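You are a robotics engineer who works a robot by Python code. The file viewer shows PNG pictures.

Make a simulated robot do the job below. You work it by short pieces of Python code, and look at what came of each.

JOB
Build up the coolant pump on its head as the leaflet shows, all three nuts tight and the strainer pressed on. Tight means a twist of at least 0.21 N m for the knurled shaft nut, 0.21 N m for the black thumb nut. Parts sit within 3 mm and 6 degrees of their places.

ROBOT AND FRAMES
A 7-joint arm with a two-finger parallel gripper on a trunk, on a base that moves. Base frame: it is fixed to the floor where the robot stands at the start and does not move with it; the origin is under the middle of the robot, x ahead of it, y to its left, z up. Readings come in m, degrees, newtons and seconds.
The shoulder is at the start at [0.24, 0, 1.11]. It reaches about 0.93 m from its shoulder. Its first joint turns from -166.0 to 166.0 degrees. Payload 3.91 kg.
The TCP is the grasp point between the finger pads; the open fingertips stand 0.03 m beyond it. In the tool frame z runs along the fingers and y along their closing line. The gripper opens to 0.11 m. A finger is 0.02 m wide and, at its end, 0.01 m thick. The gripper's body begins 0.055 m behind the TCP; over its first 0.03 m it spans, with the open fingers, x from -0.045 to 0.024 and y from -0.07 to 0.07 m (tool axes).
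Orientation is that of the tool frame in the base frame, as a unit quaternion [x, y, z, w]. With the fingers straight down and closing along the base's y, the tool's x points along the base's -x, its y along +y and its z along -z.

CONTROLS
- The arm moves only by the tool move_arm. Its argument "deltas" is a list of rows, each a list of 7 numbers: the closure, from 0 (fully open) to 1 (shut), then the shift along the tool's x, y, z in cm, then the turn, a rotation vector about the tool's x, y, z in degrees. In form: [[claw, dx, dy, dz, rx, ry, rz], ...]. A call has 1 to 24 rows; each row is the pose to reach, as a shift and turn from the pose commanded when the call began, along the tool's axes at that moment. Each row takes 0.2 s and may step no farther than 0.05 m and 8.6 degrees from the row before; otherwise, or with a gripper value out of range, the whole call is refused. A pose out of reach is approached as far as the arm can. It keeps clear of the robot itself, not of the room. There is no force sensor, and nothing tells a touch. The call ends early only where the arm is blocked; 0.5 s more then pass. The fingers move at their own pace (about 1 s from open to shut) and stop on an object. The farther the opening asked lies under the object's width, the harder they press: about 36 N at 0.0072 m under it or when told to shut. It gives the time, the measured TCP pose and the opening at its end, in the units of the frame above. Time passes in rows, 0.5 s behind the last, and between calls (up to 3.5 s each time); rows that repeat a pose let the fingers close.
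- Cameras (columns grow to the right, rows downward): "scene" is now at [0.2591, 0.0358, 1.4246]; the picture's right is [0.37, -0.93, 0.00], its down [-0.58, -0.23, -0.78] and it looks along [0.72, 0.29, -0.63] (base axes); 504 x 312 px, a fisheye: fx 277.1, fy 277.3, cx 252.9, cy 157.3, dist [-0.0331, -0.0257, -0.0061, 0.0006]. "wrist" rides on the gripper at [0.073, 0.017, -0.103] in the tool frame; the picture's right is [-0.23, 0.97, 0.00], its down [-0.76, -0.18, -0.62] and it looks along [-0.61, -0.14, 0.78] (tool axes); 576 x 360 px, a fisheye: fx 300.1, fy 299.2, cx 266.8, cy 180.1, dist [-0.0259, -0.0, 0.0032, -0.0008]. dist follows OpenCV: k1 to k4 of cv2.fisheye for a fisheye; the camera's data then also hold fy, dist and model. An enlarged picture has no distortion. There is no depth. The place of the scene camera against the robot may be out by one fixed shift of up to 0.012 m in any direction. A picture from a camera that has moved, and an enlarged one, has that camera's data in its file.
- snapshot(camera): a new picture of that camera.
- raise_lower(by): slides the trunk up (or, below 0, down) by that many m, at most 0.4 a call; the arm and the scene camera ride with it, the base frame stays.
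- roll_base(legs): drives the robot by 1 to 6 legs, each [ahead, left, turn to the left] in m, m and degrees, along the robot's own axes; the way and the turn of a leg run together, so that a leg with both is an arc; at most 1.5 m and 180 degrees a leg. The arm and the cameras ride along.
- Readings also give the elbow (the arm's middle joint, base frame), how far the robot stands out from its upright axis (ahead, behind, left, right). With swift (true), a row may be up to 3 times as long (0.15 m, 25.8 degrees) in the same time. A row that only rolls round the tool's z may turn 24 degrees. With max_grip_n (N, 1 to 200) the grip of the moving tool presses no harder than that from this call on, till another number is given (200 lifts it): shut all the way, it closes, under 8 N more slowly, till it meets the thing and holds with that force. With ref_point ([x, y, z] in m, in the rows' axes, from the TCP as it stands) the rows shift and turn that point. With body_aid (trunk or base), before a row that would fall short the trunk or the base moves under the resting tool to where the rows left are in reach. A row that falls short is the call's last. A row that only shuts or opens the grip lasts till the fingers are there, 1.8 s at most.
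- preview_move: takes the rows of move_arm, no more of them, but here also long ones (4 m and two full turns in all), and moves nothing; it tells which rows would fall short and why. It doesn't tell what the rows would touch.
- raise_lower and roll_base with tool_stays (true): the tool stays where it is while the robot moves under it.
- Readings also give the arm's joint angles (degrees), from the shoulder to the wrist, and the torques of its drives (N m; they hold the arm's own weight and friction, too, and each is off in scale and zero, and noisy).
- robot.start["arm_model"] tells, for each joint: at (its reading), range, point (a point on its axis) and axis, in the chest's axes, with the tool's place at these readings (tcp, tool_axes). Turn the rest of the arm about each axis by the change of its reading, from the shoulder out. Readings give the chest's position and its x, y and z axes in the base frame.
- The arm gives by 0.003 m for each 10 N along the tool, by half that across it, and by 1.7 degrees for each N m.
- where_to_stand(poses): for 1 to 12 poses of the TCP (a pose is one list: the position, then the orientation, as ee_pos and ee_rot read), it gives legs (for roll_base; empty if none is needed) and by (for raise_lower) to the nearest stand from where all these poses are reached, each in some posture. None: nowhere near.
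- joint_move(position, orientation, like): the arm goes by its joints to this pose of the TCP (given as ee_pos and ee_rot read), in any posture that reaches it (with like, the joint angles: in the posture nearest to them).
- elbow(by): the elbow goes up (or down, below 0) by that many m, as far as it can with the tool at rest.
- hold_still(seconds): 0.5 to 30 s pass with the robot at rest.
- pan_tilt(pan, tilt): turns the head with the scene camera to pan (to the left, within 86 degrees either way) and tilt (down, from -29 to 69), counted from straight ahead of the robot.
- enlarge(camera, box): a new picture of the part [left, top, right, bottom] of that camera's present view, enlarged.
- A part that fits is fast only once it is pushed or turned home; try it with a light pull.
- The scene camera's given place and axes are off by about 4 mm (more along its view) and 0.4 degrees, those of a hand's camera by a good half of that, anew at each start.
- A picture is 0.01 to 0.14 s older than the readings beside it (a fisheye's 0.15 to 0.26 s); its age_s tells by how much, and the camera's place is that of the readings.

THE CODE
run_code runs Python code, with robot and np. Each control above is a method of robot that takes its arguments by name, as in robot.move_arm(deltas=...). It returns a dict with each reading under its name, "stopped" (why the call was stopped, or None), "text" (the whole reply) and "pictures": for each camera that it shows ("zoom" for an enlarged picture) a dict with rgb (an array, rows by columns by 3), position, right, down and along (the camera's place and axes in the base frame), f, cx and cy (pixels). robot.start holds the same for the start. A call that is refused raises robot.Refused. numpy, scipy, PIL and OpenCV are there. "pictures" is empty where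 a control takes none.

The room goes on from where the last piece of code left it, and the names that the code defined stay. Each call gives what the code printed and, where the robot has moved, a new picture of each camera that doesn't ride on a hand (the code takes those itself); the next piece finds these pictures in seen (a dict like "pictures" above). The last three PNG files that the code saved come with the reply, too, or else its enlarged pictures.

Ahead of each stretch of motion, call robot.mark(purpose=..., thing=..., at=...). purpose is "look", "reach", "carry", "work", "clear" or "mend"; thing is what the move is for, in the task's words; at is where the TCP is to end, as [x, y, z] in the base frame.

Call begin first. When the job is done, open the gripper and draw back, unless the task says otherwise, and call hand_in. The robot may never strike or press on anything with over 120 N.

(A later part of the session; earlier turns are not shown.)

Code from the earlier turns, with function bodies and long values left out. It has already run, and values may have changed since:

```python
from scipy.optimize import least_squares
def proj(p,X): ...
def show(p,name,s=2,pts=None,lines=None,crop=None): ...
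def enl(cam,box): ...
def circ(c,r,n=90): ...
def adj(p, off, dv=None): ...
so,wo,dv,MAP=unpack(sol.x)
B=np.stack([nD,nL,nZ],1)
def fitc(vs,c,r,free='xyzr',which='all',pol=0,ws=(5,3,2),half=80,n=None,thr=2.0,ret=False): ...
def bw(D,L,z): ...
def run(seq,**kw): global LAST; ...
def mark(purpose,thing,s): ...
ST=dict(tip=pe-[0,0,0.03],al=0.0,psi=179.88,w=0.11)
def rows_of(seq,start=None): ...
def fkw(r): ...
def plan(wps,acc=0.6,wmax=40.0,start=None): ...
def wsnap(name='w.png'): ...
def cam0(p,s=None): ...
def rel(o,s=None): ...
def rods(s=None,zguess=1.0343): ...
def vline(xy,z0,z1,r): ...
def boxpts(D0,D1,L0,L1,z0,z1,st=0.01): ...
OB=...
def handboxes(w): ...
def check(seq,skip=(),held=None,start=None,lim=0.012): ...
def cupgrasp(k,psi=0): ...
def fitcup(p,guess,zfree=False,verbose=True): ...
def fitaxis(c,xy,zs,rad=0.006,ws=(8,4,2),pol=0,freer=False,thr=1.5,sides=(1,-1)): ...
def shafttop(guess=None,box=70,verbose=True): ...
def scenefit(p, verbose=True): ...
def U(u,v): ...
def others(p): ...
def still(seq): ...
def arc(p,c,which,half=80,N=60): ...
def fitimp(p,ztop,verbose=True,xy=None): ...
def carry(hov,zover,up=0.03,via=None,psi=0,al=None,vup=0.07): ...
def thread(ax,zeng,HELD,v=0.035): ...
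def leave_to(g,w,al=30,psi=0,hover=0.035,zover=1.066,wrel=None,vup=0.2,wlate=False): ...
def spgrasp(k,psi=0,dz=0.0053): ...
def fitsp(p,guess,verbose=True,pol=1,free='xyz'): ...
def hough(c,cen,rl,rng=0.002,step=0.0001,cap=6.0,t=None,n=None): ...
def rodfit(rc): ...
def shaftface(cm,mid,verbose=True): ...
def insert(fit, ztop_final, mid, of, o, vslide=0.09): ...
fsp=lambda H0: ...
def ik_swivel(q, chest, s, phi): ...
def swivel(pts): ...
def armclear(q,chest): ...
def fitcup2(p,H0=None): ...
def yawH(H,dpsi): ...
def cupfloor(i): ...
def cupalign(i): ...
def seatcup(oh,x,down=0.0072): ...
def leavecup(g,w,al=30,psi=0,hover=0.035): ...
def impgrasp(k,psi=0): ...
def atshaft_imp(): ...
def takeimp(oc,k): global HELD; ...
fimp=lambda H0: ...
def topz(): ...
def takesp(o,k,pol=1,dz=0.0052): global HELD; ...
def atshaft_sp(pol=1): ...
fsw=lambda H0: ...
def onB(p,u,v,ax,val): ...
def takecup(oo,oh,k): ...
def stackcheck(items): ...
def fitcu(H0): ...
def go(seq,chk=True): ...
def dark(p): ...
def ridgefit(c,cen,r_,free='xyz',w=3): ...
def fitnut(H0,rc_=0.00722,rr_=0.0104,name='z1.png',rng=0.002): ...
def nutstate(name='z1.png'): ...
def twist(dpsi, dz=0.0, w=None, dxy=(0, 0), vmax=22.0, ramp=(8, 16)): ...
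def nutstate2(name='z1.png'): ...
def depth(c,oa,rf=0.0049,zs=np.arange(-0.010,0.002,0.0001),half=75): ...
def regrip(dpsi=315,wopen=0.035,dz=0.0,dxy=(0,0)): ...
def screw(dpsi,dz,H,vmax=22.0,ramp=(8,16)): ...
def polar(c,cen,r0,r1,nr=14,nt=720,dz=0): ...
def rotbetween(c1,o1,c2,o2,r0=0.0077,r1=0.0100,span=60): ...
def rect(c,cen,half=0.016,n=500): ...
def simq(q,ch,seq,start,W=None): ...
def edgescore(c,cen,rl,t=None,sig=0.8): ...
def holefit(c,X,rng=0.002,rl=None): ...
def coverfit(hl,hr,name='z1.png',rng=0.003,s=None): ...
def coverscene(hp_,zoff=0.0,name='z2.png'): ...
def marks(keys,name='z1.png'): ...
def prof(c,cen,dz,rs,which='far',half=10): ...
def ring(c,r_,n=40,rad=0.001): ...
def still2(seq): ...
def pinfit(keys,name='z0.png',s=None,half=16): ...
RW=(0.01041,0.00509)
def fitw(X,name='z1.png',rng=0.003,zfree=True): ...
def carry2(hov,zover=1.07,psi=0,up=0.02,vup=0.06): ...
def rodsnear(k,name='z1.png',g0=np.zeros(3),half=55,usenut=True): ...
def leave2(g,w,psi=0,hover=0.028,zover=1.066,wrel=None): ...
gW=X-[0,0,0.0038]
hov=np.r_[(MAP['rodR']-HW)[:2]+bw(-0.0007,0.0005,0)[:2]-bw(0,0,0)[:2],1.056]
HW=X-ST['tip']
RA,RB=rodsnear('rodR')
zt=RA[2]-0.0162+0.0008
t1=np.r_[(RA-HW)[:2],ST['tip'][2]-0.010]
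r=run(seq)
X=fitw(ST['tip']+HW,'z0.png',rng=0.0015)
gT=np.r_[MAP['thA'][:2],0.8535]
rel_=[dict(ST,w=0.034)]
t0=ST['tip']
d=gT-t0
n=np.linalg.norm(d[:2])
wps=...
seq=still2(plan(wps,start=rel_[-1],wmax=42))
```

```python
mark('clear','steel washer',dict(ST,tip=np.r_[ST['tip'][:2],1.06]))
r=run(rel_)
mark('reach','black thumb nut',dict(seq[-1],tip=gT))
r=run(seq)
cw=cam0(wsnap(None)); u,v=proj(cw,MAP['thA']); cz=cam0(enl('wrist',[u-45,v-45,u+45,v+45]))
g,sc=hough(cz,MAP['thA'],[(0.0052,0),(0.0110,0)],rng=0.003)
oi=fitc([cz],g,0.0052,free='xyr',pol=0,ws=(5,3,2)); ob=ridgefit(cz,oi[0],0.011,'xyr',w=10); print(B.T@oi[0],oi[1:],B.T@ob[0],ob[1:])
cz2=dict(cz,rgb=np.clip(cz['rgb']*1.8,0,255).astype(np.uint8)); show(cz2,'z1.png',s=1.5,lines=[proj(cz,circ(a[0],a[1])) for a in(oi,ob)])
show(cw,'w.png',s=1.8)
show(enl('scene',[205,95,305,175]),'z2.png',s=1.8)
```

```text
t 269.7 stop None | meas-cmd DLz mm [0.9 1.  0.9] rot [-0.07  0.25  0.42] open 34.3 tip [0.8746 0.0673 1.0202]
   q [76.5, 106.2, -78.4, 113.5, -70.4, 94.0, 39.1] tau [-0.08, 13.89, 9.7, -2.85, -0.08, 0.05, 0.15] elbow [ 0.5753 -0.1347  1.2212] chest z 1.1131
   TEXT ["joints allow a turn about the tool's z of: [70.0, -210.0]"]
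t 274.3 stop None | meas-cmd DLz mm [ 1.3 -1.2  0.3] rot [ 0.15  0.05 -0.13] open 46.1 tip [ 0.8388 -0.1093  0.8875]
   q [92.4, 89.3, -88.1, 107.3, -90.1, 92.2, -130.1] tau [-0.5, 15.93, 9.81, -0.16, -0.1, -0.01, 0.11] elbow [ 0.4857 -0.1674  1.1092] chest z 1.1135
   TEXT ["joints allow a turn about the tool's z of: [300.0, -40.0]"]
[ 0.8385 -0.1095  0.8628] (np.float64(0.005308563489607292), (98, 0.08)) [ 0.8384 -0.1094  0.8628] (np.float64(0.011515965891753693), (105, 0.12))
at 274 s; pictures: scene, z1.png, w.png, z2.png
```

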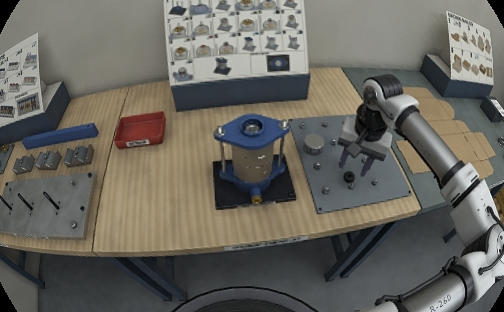

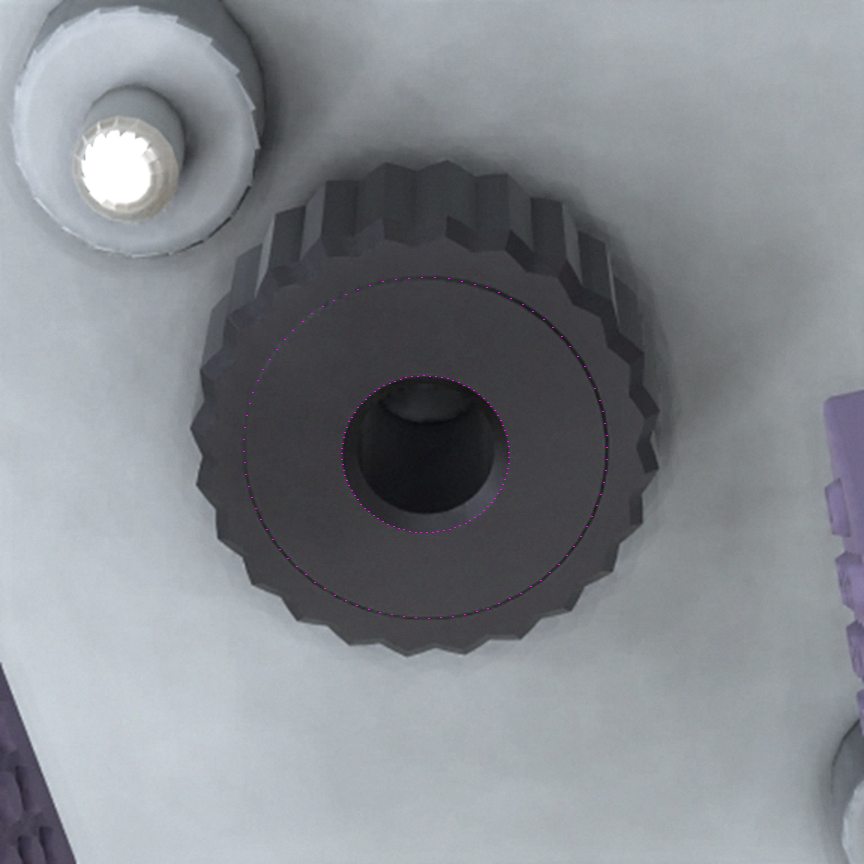

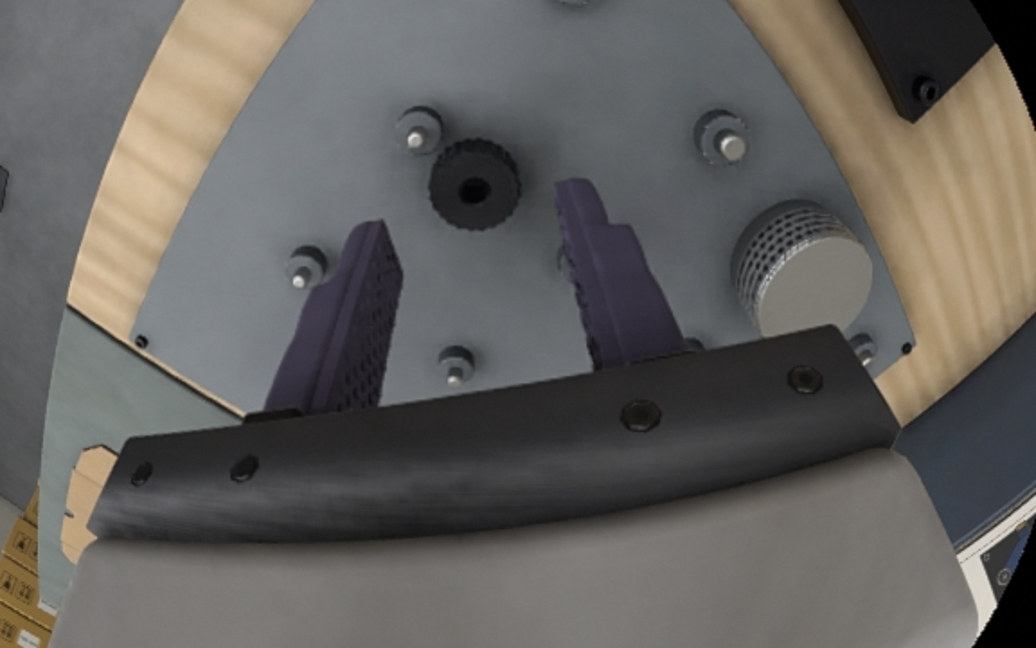

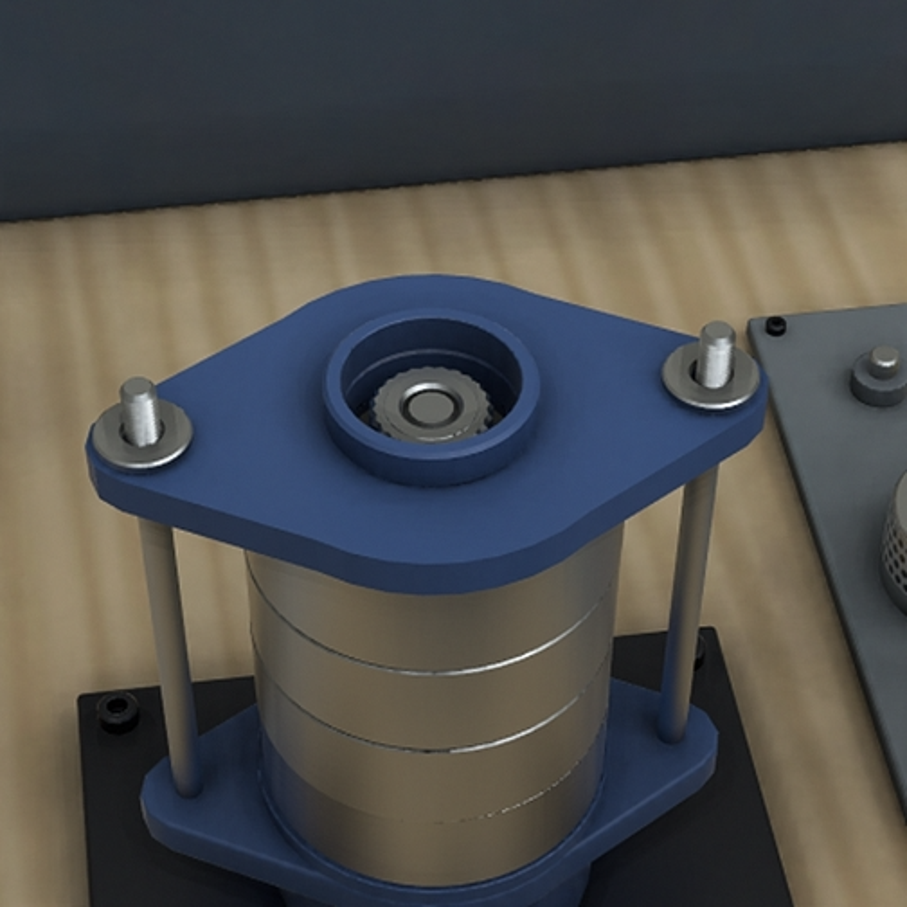

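```python
RT=(0.0053,0.0115)
def fitth(X,name='z1.png',rng=0.002):
    cw=cam0(wsnap(None)); u,v=proj(cw,X); c=cam0(enl('wrist',[u-48,v-48,u+48,v+48]))
    c=dict(c,rgb=np.clip(c['rgb']*1.8,0,255).astype(np.uint8))
    g,sc=hough(c,X,[(RT[0],0),(RT[1],0)],rng=rng)
    ob=ridgefit(c,g,RT[1],'xyz',w=5); oi=fitc([c],ob[0],RT[0],free='xy',pol=0,ws=(3,2))
    print('thumb nut',B.T@ob[0],'rel',rel(ob),ob[2],'bore',rel(oi),oi[2])
    if name: show(c,name,s=1.3,lines=[proj(c,circ(a[0],a[1],60)) for a in(ob,oi)])
    return ob[0],c
X,_=fitth(ob[0],None)
gT=np.r_[X[:2],X[2]-0.0092]
seq=plan([dict(tip=gT+[0,0,0.012],psi=160,v=0.08,r=0.006),dict(tip=gT,v=0.04)],acc=0.3); seq=still(seq)+[dict(seq[-1],w=0.0)]
check(seq[:-1]+[dict(seq[-2],w=0.030)],skip=('thA',),lim=0.015)
mark('reach','black thumb nut',seq[-1])
r=run(seq,max_grip_n=20)
X,cT=fitth(X); HT=X-ST['tip']
```

```text
thumb nut [ 0.8384 -0.1094  0.8628] rel [ -0.42  -0.07 -24.67] (108, 0.12) bore [ -0.38  -0.1  -24.67] (108, 0.09)
clear(mm,row): {'pegA/tip': (6.7, 7)}
t 277.1 stop None | meas-cmd DLz mm [0.8 0.7 0.5] rot [0.08 0.22 0.04] open 29.2 tip [ 0.8384 -0.1094  0.8536]
   q [92.6, 87.2, -91.5, 107.4, -93.0, 89.5, -145.3] tau [-0.17, 15.69, 10.46, 0.3, -0.09, -0.04, 0.18] elbow [ 0.484  -0.1673  1.0933] chest z 1.1135
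   TEXT ["joints allow a turn about the tool's z of: [320.0, -20.0]"]
thumb nut [ 0.839  -0.1098  0.863 ] rel [ 0.61 -0.37  9.33] (96, 0.17) bore [ 0.66 -0.39  9.33] (117, 0.1)
at 277 s; pictures: scene, z1.png
```

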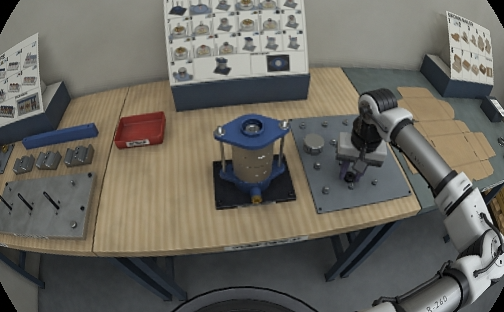

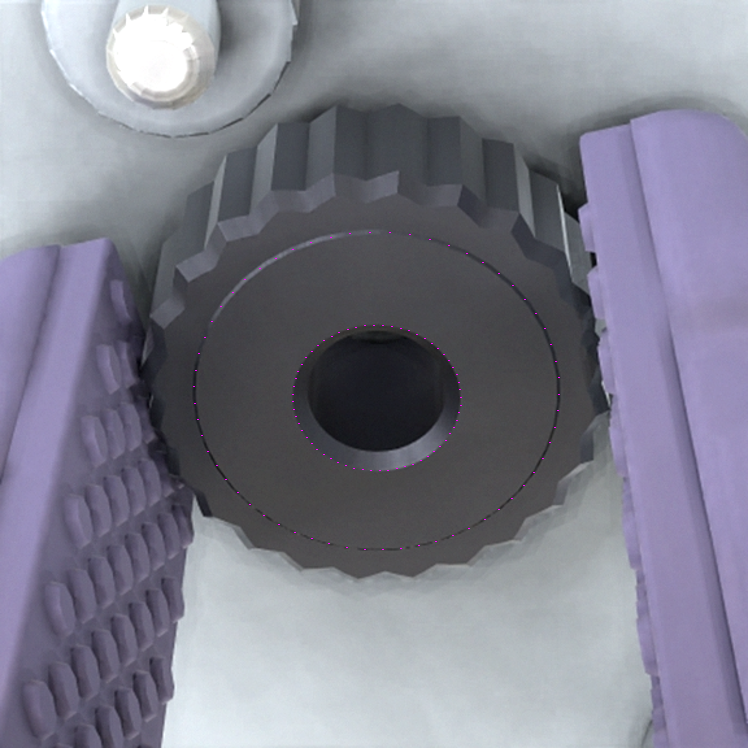

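```python
del OB['thA']
psiT=195; HTp=yawH(HT,psiT-ST['psi'])
hov=np.r_[(MAP['rodR']-HTp)[:2]+bw(0,-0.0005,0)[:2]-bw(0,0,0)[:2],1.075]
def carry3(hov,psi,up=0.025,vup=0.07,zx=0.008):
    t=ST['tip']; d=hov-t; n=np.linalg.norm(d[:2]); zo=hov[2]+zx
    wps=[dict(tip=t+[0,0,up],v=vup,r=0.01),dict(tip=np.r_[(t+min(0.25,0.04/n)*d)[:2],zo],r=0.08,psi=ST['psi']+0.55*(psi-ST['psi'])),dict(tip=np.r_[(hov-0.015*d/n)[:2],zo],r=0.012,psi=psi,v=0.2),dict(tip=hov,v=0.05)]
    return still2(plan(wps,acc=0.5))
seq=carry3(hov,psiT)
check(seq,held=(0.015,0.015,-0.007,0.0095),lim=0.025)
mark('carry','black thumb nut',dict(seq[-1],tip=np.r_[hov[:2],1.033]))
r=go(seq)
X,cT=fitth(ST['tip']+HTp,'z0.png',rng=0.0015); HT=X-ST['tip']
cw=cam0(wsnap(None)); show(cw,'w.png',s=1.8,pts=[proj(cw,MAP[k]) for k in('rodL','rodR')])
RA,RB=rodsnear('rodR'); print('rod - nut',(B.T@(RA-X)*1e3).round(2))
```

```text
clear(mm,row): {'pegA/tip': (7.1, 1), 'pegA/part': (0.8, 1)}
14 every row is in reach
t 280.1 stop None | meas-cmd DLz mm [ 0.6  0.9 -0.1] rot [-0.11  0.   -0.06] open 29.3 tip [0.8731 0.0673 1.075 ]
   q [75.4, 107.1, -71.5, 109.9, -67.3, 100.9, -155.6] tau [0.38, 13.81, 9.79, -3.25, -0.26, -0.1, 0.19] elbow [ 0.582  -0.1317  1.2285] chest z 1.113
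   TEXT ["joints allow a turn about the tool's z of: [50.0, -20.0]"]
thumb nut [0.8739 0.0674 1.0842] rel [0.79 0.04 9.2 ] (85, 0.14) bore [0.84 0.05 9.2 ] (116, 0.09)
rodR [0.8741 0.0668 1.035 ] (6.42, 5.25) rodL [0.8741 0.1948 1.035 ] (100, 0.24) yaw -0.01
 nut off the middle [0.16 0.02 0.  ] (119, 0.11)
rod - nut [  0.2   -0.54 -49.15]
at 280 s; pictures: scene, z0.png, w.png, z1.png
```

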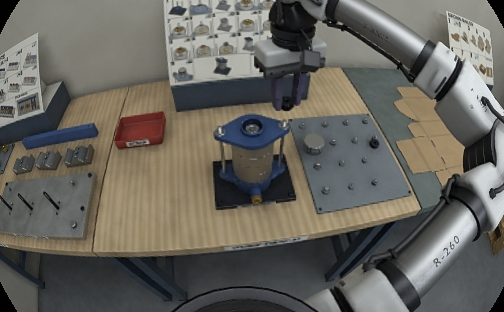

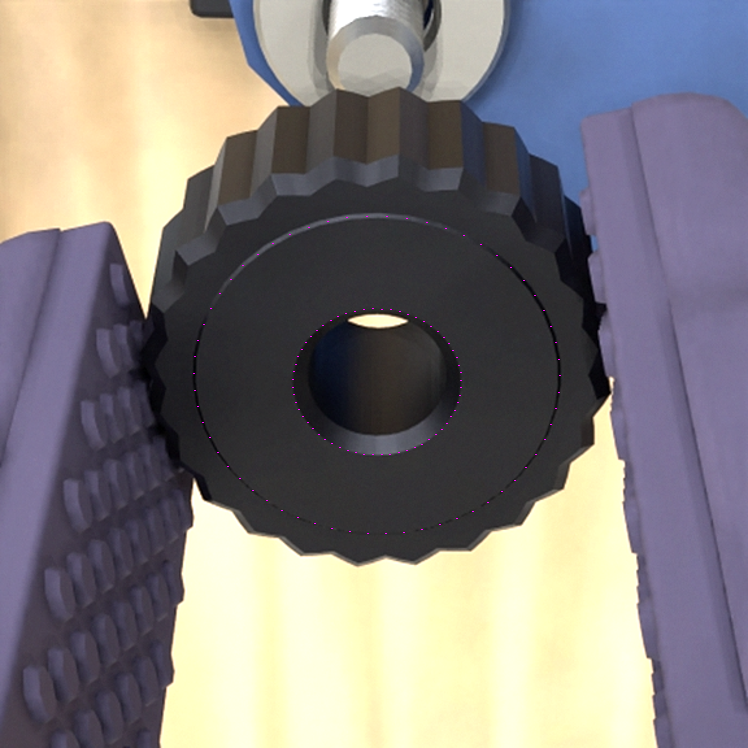

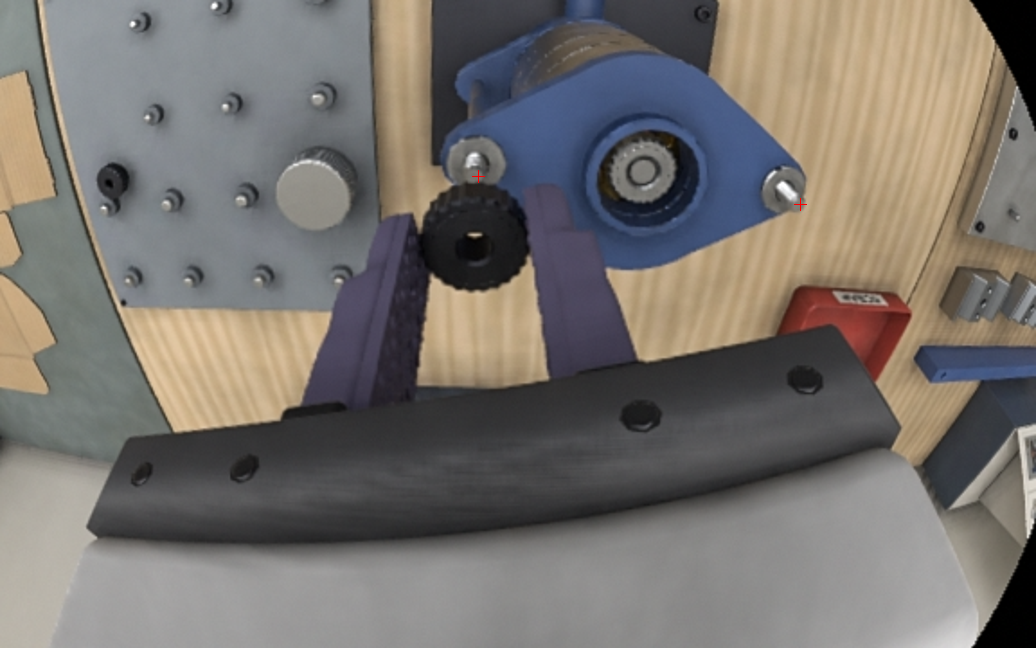

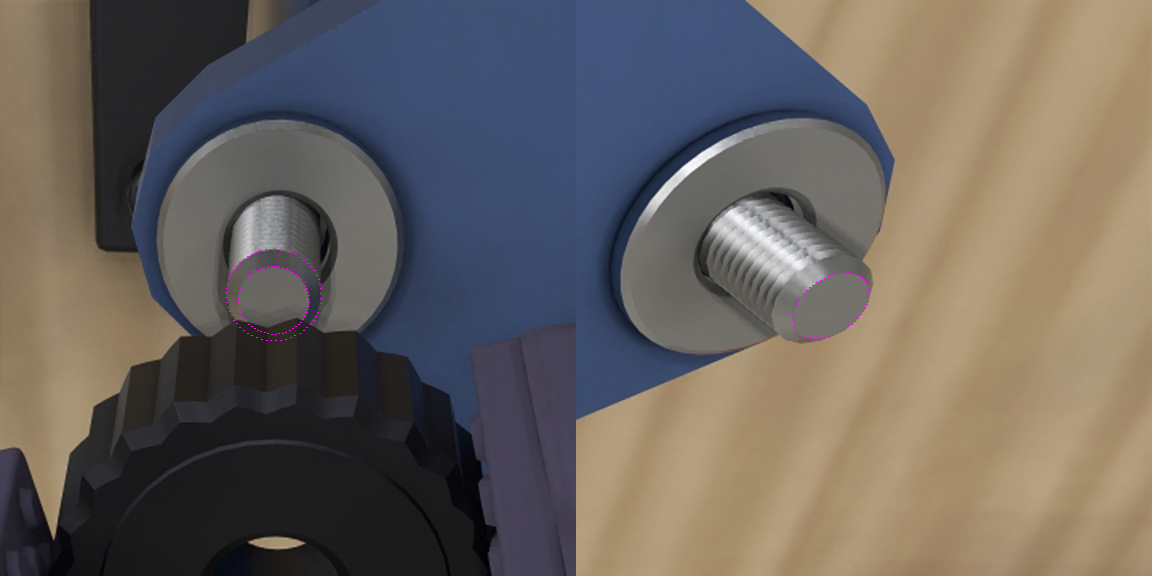

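```python
NUTC=np.r_[(MAP['rodL']+MAP['rodR'])[:2]/2,1.0343-0.0148]
def handshift(ko,g0=np.zeros(3),name=None,rtop=0.00296,ztop=0.0):
    cw=cam0(wsnap(None)); obs=[]
    for X,rl,h in((MAP[ko]+[0,0,ztop],[(rtop,0)],22),(NUTC,[(0.00729,0),(0.0105,0)],35)):
        u,v=proj(cw,X+g0)
        if not(h<u<576-h and h<v<360-h): print('out of view'); return None
        c=cam0(enl('wrist',[u-h,v-h,u+h,v+h])); g,sc=hough(c,X+g0,rl,rng=0.004,cap=10.); o=fitc([c],g,rl[0][0],free='xy',pol=0,ws=(2,2)); obs.append((X,c,proj(c,o[0]),o[2]))
    s_=least_squares(lambda x:np.concatenate([(proj(c,X+x)-uv)/c['f']*150 for X,c,uv,_ in obs]),g0,x_scale=1e-3)
    print('map->commanded',(B.T@s_.x*1e3).round(2),'res mm',s_.fun.round(2),[o[3] for o in obs]); return s_.x
def thdepth(c,X): return depth(c,(X,),rf=0.00296,zs=np.arange(-0.012,0.002,0.0001),half=60)
t1=np.r_[(RA-HT)[:2],ST['tip'][2]-0.012]
seq=still2(plan([dict(tip=t1,v=0.06,r=0.004),dict(tip=np.r_[t1[:2],1.048],v=0.06,r=0.003),dict(tip=np.r_[t1[:2],1.0325],v=0.02)],acc=0.25))
mark('carry','black thumb nut',seq[-1])
r=run(seq)
X,cT=fitth(ST['tip']+HT,'z0.png',rng=0.0015); thdepth(cT,X)
sh=handshift('rodL'); print('nut top over rod top %.1f'%((X[2]-1.0343-sh[2])*1e3),'off axis',(B.T@(X-MAP['rodR']-sh)*1e3).round(2))
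show(enl('scene',[205,95,305,175]),'z2.png',s=1.8)
```

```text
t 281.9 stop None | meas-cmd DLz mm [1.3 1.  0.2] rot [ 0.    0.11 -0.06] open 29.3 tip [0.8733 0.0668 1.0325]
   q [75.9, 103.9, -75.1, 113.0, -71.2, 97.9, -154.7] tau [0.68, 14.38, 9.1, -3.07, -0.32, 0.42, 0.11] elbow [ 0.5804 -0.1374  1.2059] chest z 1.113
   TEXT ["joints allow a turn about the tool's z of: [80.0, -20.0]"]
thumb nut [0.8744 0.0669 1.0415] rel [1.04 0.13 9.  ] (86, 0.16) bore [1.08 0.13 9.  ] (117, 0.11)
rod end under nut top by 7.4 mm 39.1
map->commanded [ 0.26 -0.89  0.12] res mm [-0.01  0.12  0.02 -0.12] [(100, 0.16), (116, 0.11)]
nut top over rod top 7.1 off axis [ 0.27 -0.07  7.09]
at 282 s; pictures: scene, z0.png, z2.png
```

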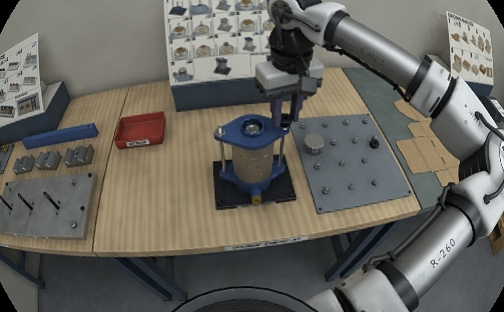

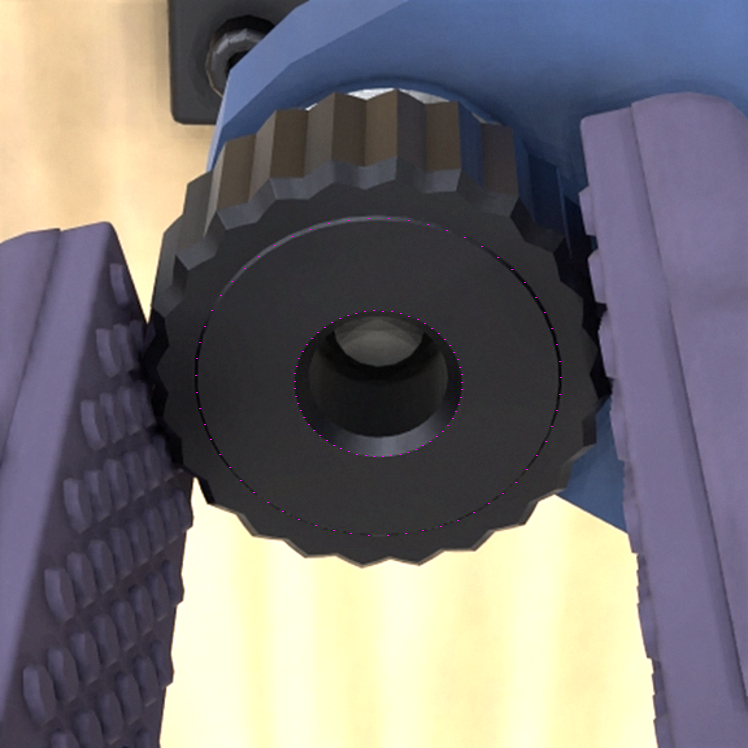

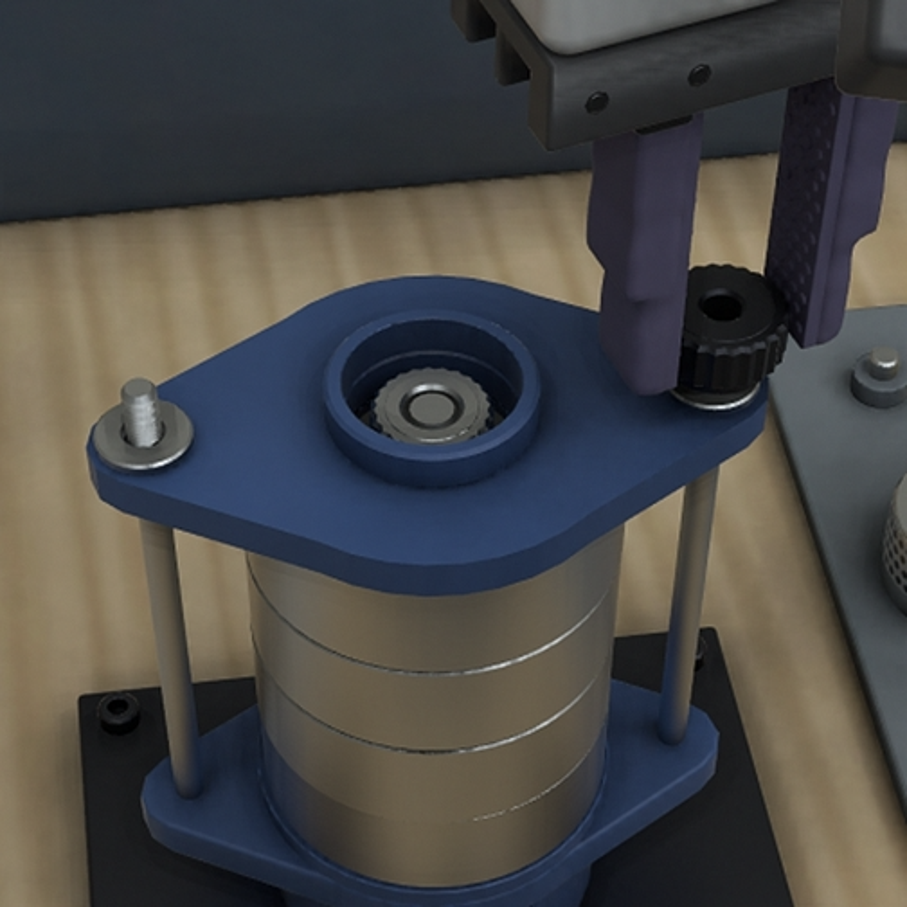

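```python
HT=X-ST['tip']
seq=still(screw(-315,-0.0020,HT,vmax=23,ramp=(8,16)))
mark('work','black thumb nut',seq[-1])
r=run(seq)
X,cT=fitth(ST['tip']+yawH(HT,-315),'z0.png',rng=0.002); thdepth(cT,X)
cw=cam0(wsnap(None)); show(cw,'w.png',s=1.8)
```

```text
t 285.7 stop None | meas-cmd DLz mm [-0.7  1.   1.5] rot [ 0.03  0.25 -0.21] open 29.0 tip [0.8737 0.0661 1.0305]
   q [77.9, 112.4, -80.5, 113.0, -65.7, 89.7, 156.8] tau [0.75, 13.31, 8.36, -4.07, -1.06, -0.11, 0.16] elbow [ 0.5643 -0.121   1.257 ] chest z 1.1126
   TEXT ["joints allow a turn about the tool's z of: [10.0, -330.0]"]
thumb nut [0.8747 0.0676 1.0396] rel [1.   1.46 9.13] (86, 0.13) bore [1.03 1.5  9.13] (119, 0.11)
rod end under nut top by 6.3 mm 63.8
at 286 s; pictures: scene, z0.png, w.png
```

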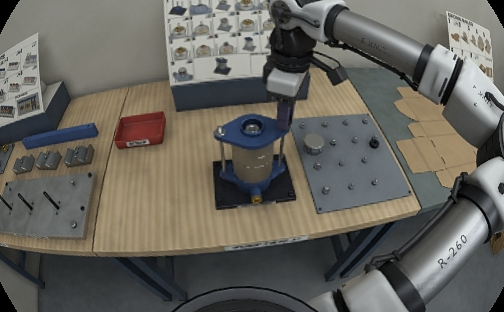

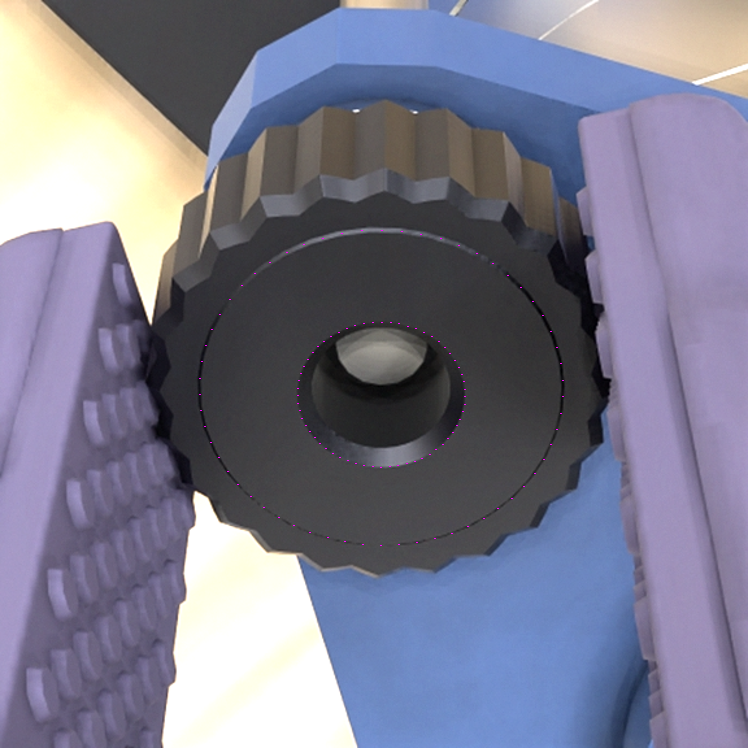

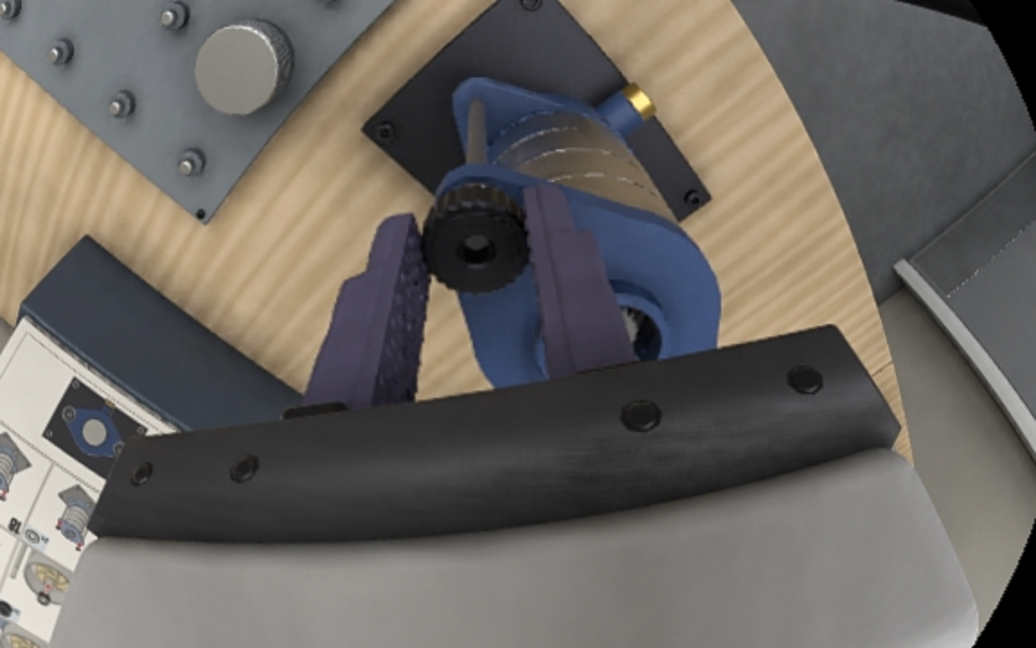

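```python
def rewind(psi,tg,wopen=0.039):
    st=dict(ST); seq=[dict(ST,w=wopen)]
    ST['w']=wopen; tw=twist(psi-st['psi'],0,vmax=23.5,ramp=(12,)); ST.update(st)
    for i,s in enumerate(tw): s['tip']=st['tip']+(tg-st['tip'])*min(1,(i+1)/4)
    return seq+tw+[dict(tw[-1],w=0.0)]
axR=bw(0.8742,0.0669,0)[:2]
seq=rewind(195,np.r_[axR,ST['tip'][2]]); mark('work','black thumb nut',seq[-1])
r=run(seq,max_grip_n=200)
X,cT=fitth(ST['tip']+[0,0,0.010],None,rng=0.002); thdepth(cT,X); HT=X-ST['tip']
sh=handshift('rodL'); print('nut top over rod top %.1f'%((X[2]-1.0343-sh[2])*1e3))
def washerz(k,sh,name='z1.png'):
    cw=cam0(wsnap(None)); W=MAP[k]+sh-[0,0,0.0135]; u,v=proj(cw,W); c=cam0(enl('wrist',[u-32,v-32,u+32,v+32]))
    g,sc=hough(c,W,[(RW[0],0)],rng=0.002,cap=8.); o=fitc([c],g,RW[0],free='xyz',pol=0,ws=(3,2)); o2=fitc([c],W,RW[0],free='z',pol=0,ws=(8,3,2))
    print('washer top under rod top',(B.T@(o[0]-MAP[k]-sh)*1e3).round(2),o[2],'centred: %.2f'%((o2[0]-MAP[k]-sh)[2]*1e3))
    if name: show(c,name,s=1.3,lines=[proj(c,circ(o[0],RW[0]))])
washerz('rodL',sh)
seq=still(screw(-315,-0.0011,HT,vmax=23,ramp=(8,16)))
r=run(seq)
X,cT=fitth(ST['tip']+yawH(HT,-315),'z0.png',rng=0.002); thdepth(cT,X)
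```

```text
t 290.3 stop None | meas-cmd DLz mm [1.6 1.9 0.6] rot [ 0.33 -0.24  0.16] open 28.9 tip [0.8742 0.0669 1.0305]
   q [74.8, 99.4, -72.5, 113.1, -74.0, 101.7, -154.0] tau [1.49, 14.27, 9.38, -3.2, -0.83, 0.29, 0.13] elbow [ 0.5882 -0.1401  1.1804] chest z 1.1119
   TEXT ["joints allow a turn about the tool's z of: [130.0, -20.0]"]
thumb nut [0.8745 0.0669 1.0408] rel [ 0.33 -0.01 10.26] (79, 0.16) bore [ 0.4   0.   10.26] (107, 0.12)
rod end under nut top by 6.4 mm 51.0
map->commanded [ 1.5  -0.64 -0.8 ] res mm [ 0.   -0.03 -0.    0.03] [(99, 0.26), (117, 0.13)]
nut top over rod top 7.3
washer top under rod top [ -0.03   0.39 -13.44] (93, 0.17) centred: -13.14
t 293.9 stop None | meas-cmd DLz mm [0.7 1.5 0.6] rot [-0.04  0.11  0.27] open 28.8 tip [0.8743 0.0667 1.0294]
   q [77.9, 112.7, -81.0, 113.2, -65.6, 88.8, 156.5] tau [0.78, 13.81, 9.18, -5.0, -1.16, 0.12, 0.21] elbow [ 0.5696 -0.1207  1.2564] chest z 1.1128
   TEXT ["joints allow a turn about the tool's z of: [10.0, -330.0]"]
thumb nut [0.8746 0.0669 1.0395] rel [ 0.34  0.28 10.06] (87, 0.14) bore [ 0.38  0.34 10.06] (105, 0.1)
rod end under nut top by 5.3 mm 87.5
at 294 s; pictures: scene, z1.png, z0.png
```

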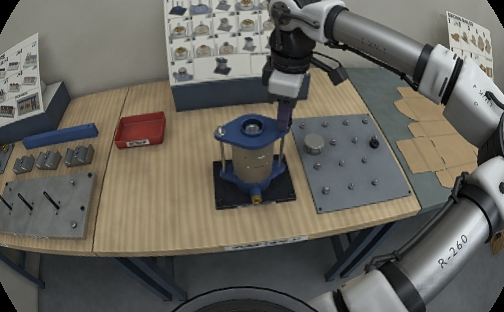

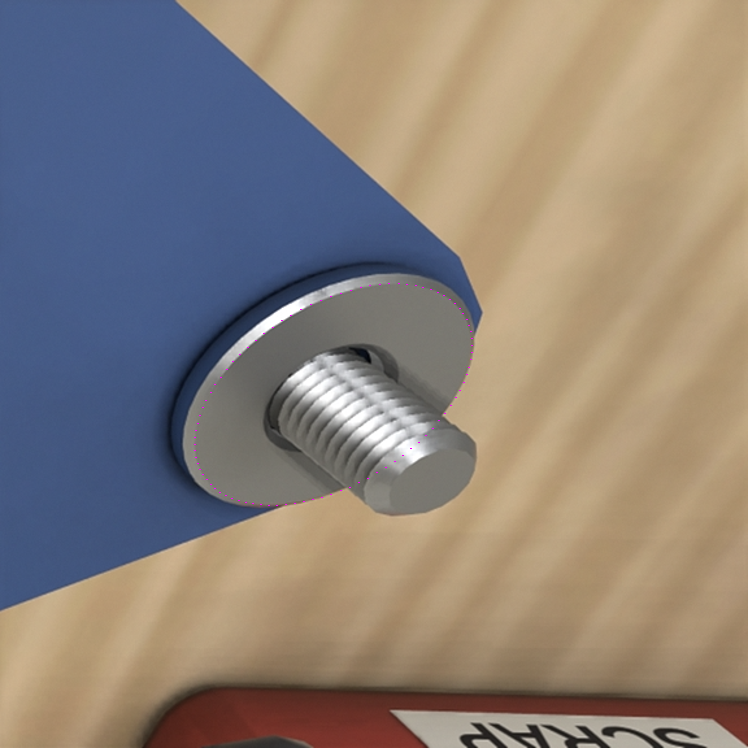

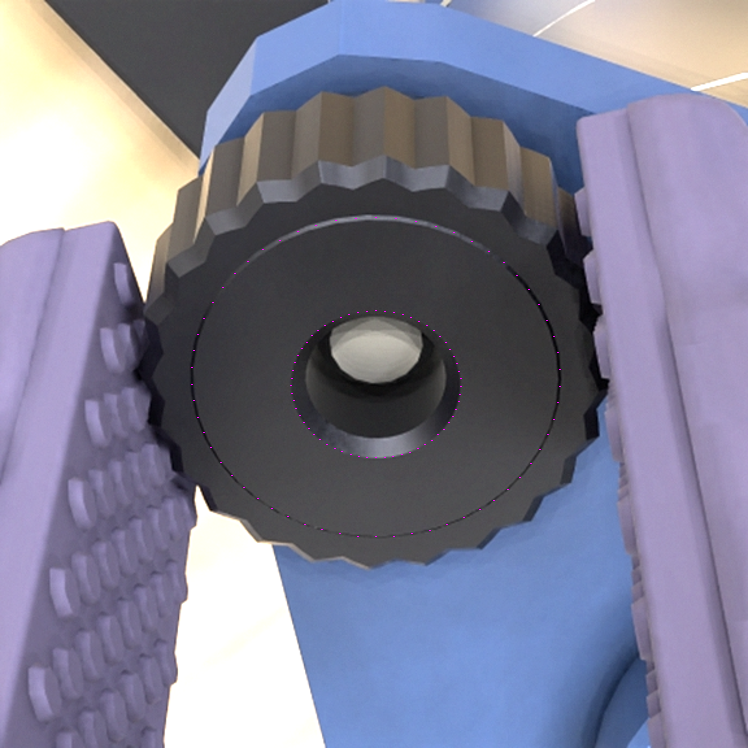

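```python
axR=bw(0.8742,0.0668,0)[:2]
seq=rewind(195,np.r_[axR,ST['tip'][2]+0.0002]); mark('work','black thumb nut',seq[-1])
r=run(seq,max_grip_n=200)
X,cT=fitth(ST['tip']+[0,0,0.010],None,rng=0.002); HT=X-ST['tip']
seq=still(screw(-315,-0.0011,HT,vmax=23,ramp=(8,16)))
r=run(seq)
X,cT=fitth(ST['tip']+yawH(HT,-315),None,rng=0.002); thdepth(cT,X)
seq=rewind(195,np.r_[axR,ST['tip'][2]]); mark('work','black thumb nut',seq[-1])
r=run(seq,max_grip_n=200)
X,cT=fitth(ST['tip']+[0,0,0.010],'z0.png',rng=0.002); thdepth(cT,X); HT=X-ST['tip']
sh=handshift('rodL'); washerz('rodL',sh,None)
show(enl('scene',[265,105,305,145]),'z2.png',s=1.8)
```

```text
t 298.9 stop None | meas-cmd DLz mm [1.  1.  0.5] rot [ 0.34 -0.01  0.41] open 28.8 tip [0.8742 0.0668 1.0296]
   q [74.8, 99.4, -72.8, 113.0, -74.0, 101.5, -154.0] tau [1.7, 14.7, 9.53, -3.51, -0.91, 0.28, 0.1] elbow [ 0.5871 -0.1408  1.1824] chest z 1.1134
   TEXT ["joints allow a turn about the tool's z of: [120.0, -20.0]"]
thumb nut [0.8743 0.0668 1.0399] rel [ 0.13 -0.02 10.26] (87, 0.23) bore [ 0.19 -0.01 10.26] (109, 0.11)
t 302.5 stop None | meas-cmd DLz mm [-0.6  0.8  0.1] rot [ 0.4  -0.1  -0.05] open 28.4 tip [0.8742 0.0667 1.0285]
   q [77.8, 110.4, -79.4, 113.3, -67.0, 90.7, 157.6] tau [2.41, 14.5, 8.55, -4.74, -0.96, 1.0, 0.17] elbow [ 0.5696 -0.128   1.2428] chest z 1.1111
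   TEXT ["joints allow a turn about the tool's z of: [10.0, -330.0]"]
thumb nut [0.8744 0.0668 1.0386] rel [ 0.21  0.12 10.14] (84, 0.13) bore [ 0.25  0.17 10.14] (114, 0.08)
rod end under nut top by 4.2 mm 133.2
t 307.0 stop None | meas-cmd DLz mm [-0.6  0.5  0.5] rot [ 0.23 -0.01  0.3 ] open 28.8 tip [0.8742 0.0668 1.0285]
   q [75.3, 101.5, -73.8, 113.1, -72.8, 99.9, -154.4] tau [0.59, 14.63, 9.19, -3.13, -0.62, 0.21, 0.22] elbow [ 0.5852 -0.1417  1.1883] chest z 1.1106
   TEXT ["joints allow a turn about the tool's z of: [110.0, -20.0]"]
thumb nut [0.8747 0.0668 1.0384] rel [0.48 0.04 9.88] (85, 0.18) bore [0.54 0.05 9.88] (102, 0.1)
rod end under nut top by 4.2 mm 96.2
map->commanded [ 1.37 -0.81 -0.67] res mm [-0.  0.  0. -0.] [(100, 0.26), (119, 0.27)]
washer top under rod top [  0.05   0.55 -13.64] (92, 0.15) centred: -13.14
at 307 s; pictures: scene, z0.png, z2.png
```

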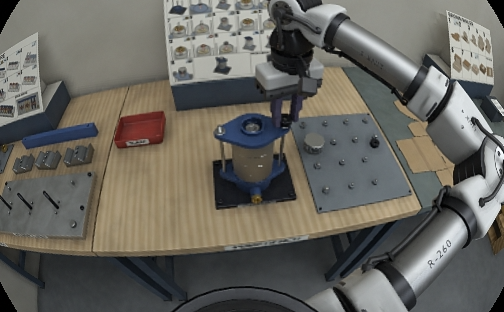

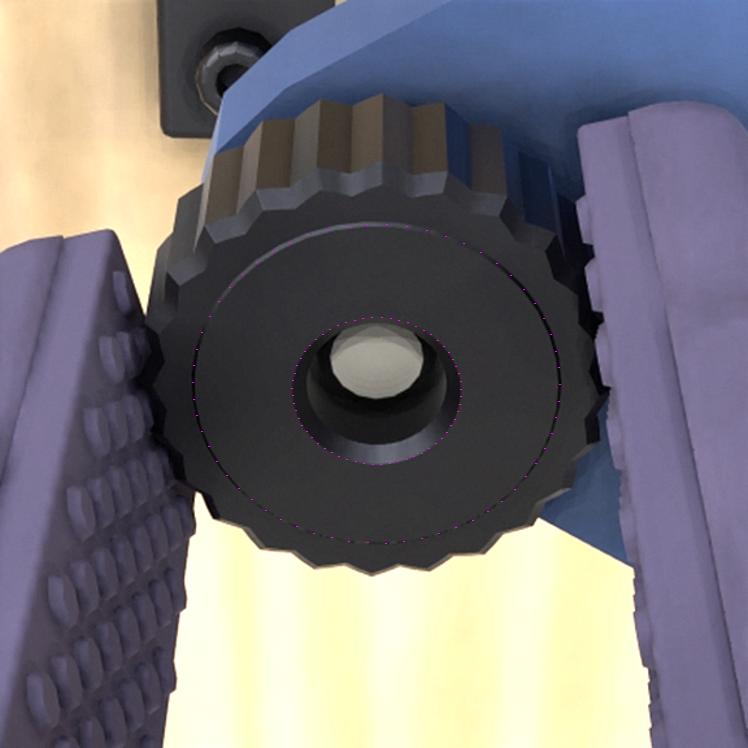

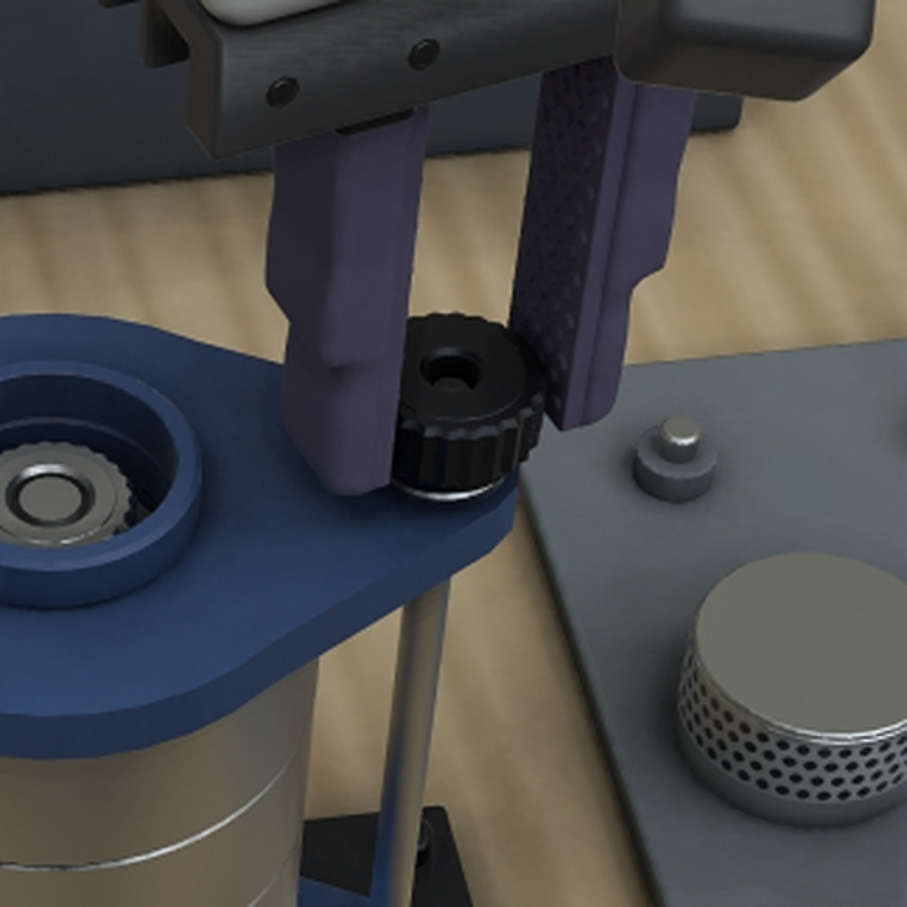

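```python
def farear(k,name=None):
    p=enl('scene',[205,95,305,175]); c=adj(p,so)
    g,sc=hough(c,MAP[k],[(0.003,0)],rng=0.008,step=0.0002,cap=8.); a=fitc([c],g,0.003,free='xy',pol=0,ws=(3,2))
    W=a[0]-[0,0,0.0132]; g,sc=hough(c,W,[(RW[0],0)],rng=0.004,cap=8.); b=fitc([c],g,RW[0],free='xy',pol=0,ws=(3,2))
    print(k,'washer vs rod (apparent)',(B.T@(b[0]-W)*1e3).round(2),a[2],b[2])
    if name: show(c,name,s=1.8,lines=[proj(c,circ(a[0],0.003)),proj(c,circ(b[0],RW[0]))])
farear('rodL')
seq=still(screw(-225,-0.0008,HT,vmax=23,ramp=(8,16))); mark('work','black thumb nut',seq[-1])
r=run(seq)
X,cT=fitth(ST['tip']+yawH(HT,-225),'z0.png',rng=0.002); thdepth(cT,X); HT=X-ST['tip']
farear('rodL','z2.png')
if r['joint torques'][6]<0.3:
    r=run(still(screw(-90,-0.0003,HT,vmax=14,ramp=(8,))))
    X,cT=fitth(ST['tip']+yawH(HT,-90),'z1.png',rng=0.002); thdepth(cT,X); HT=X-ST['tip']
    farear('rodL','z2.png')
```

```text
rodL washer vs rod (apparent) [5.03 0.11 0.  ] (57, 0.23) (88, 0.37)
t 309.8 stop None | meas-cmd DLz mm [-1.5  0.7  0.5] rot [0.1  0.21 0.29] open 28.8 tip [0.8751 0.0665 1.0277]
   q [77.3, 110.1, -79.6, 113.0, -67.1, 91.4, 67.3] tau [1.35, 14.19, 9.65, -5.71, -1.55, -0.53, 0.18] elbow [ 0.57   -0.1254  1.2412] chest z 1.1118
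   TEXT ["joints allow a turn about the tool's z of: [40.0, -240.0]"]
thumb nut [0.8745 0.0671 1.0371] rel [-0.56  0.55  9.43] (120, 0.11) bore [-0.6   0.6   9.43] (120, 0.1)
rod end under nut top by 3.3 mm 195.4
rodL washer vs rod (apparent) [4.52 0.63 0.  ] (56, 0.3) (88, 0.34)
t 311.8 stop None | meas-cmd DLz mm [-0.2  2.5  0.7] rot [ 0.23 -0.28  0.36] open 28.8 tip [0.8739 0.0665 1.0274]
   q [78.0, 111.9, -80.7, 113.4, -66.2, 89.1, 156.7] tau [3.29, 13.46, 8.25, -5.09, -1.12, 0.76, 0.19] elbow [ 0.5666 -0.1258  1.2537] chest z 1.1122
   TEXT ["joints allow a turn about the tool's z of: [10.0, -330.0]"]
thumb nut [0.8744 0.0671 1.037 ] rel [0.5  0.53 9.59] (86, 0.16) bore [0.55 0.58 9.59] (112, 0.1)
rod end under nut top by 3.1 mm 147.6
rodL washer vs rod (apparent) [0.03 0.24 0.  ] (113, 0.15) (72, 0.15)
at 312 s; pictures: scene, z0.png, z1.png, z2.png
```

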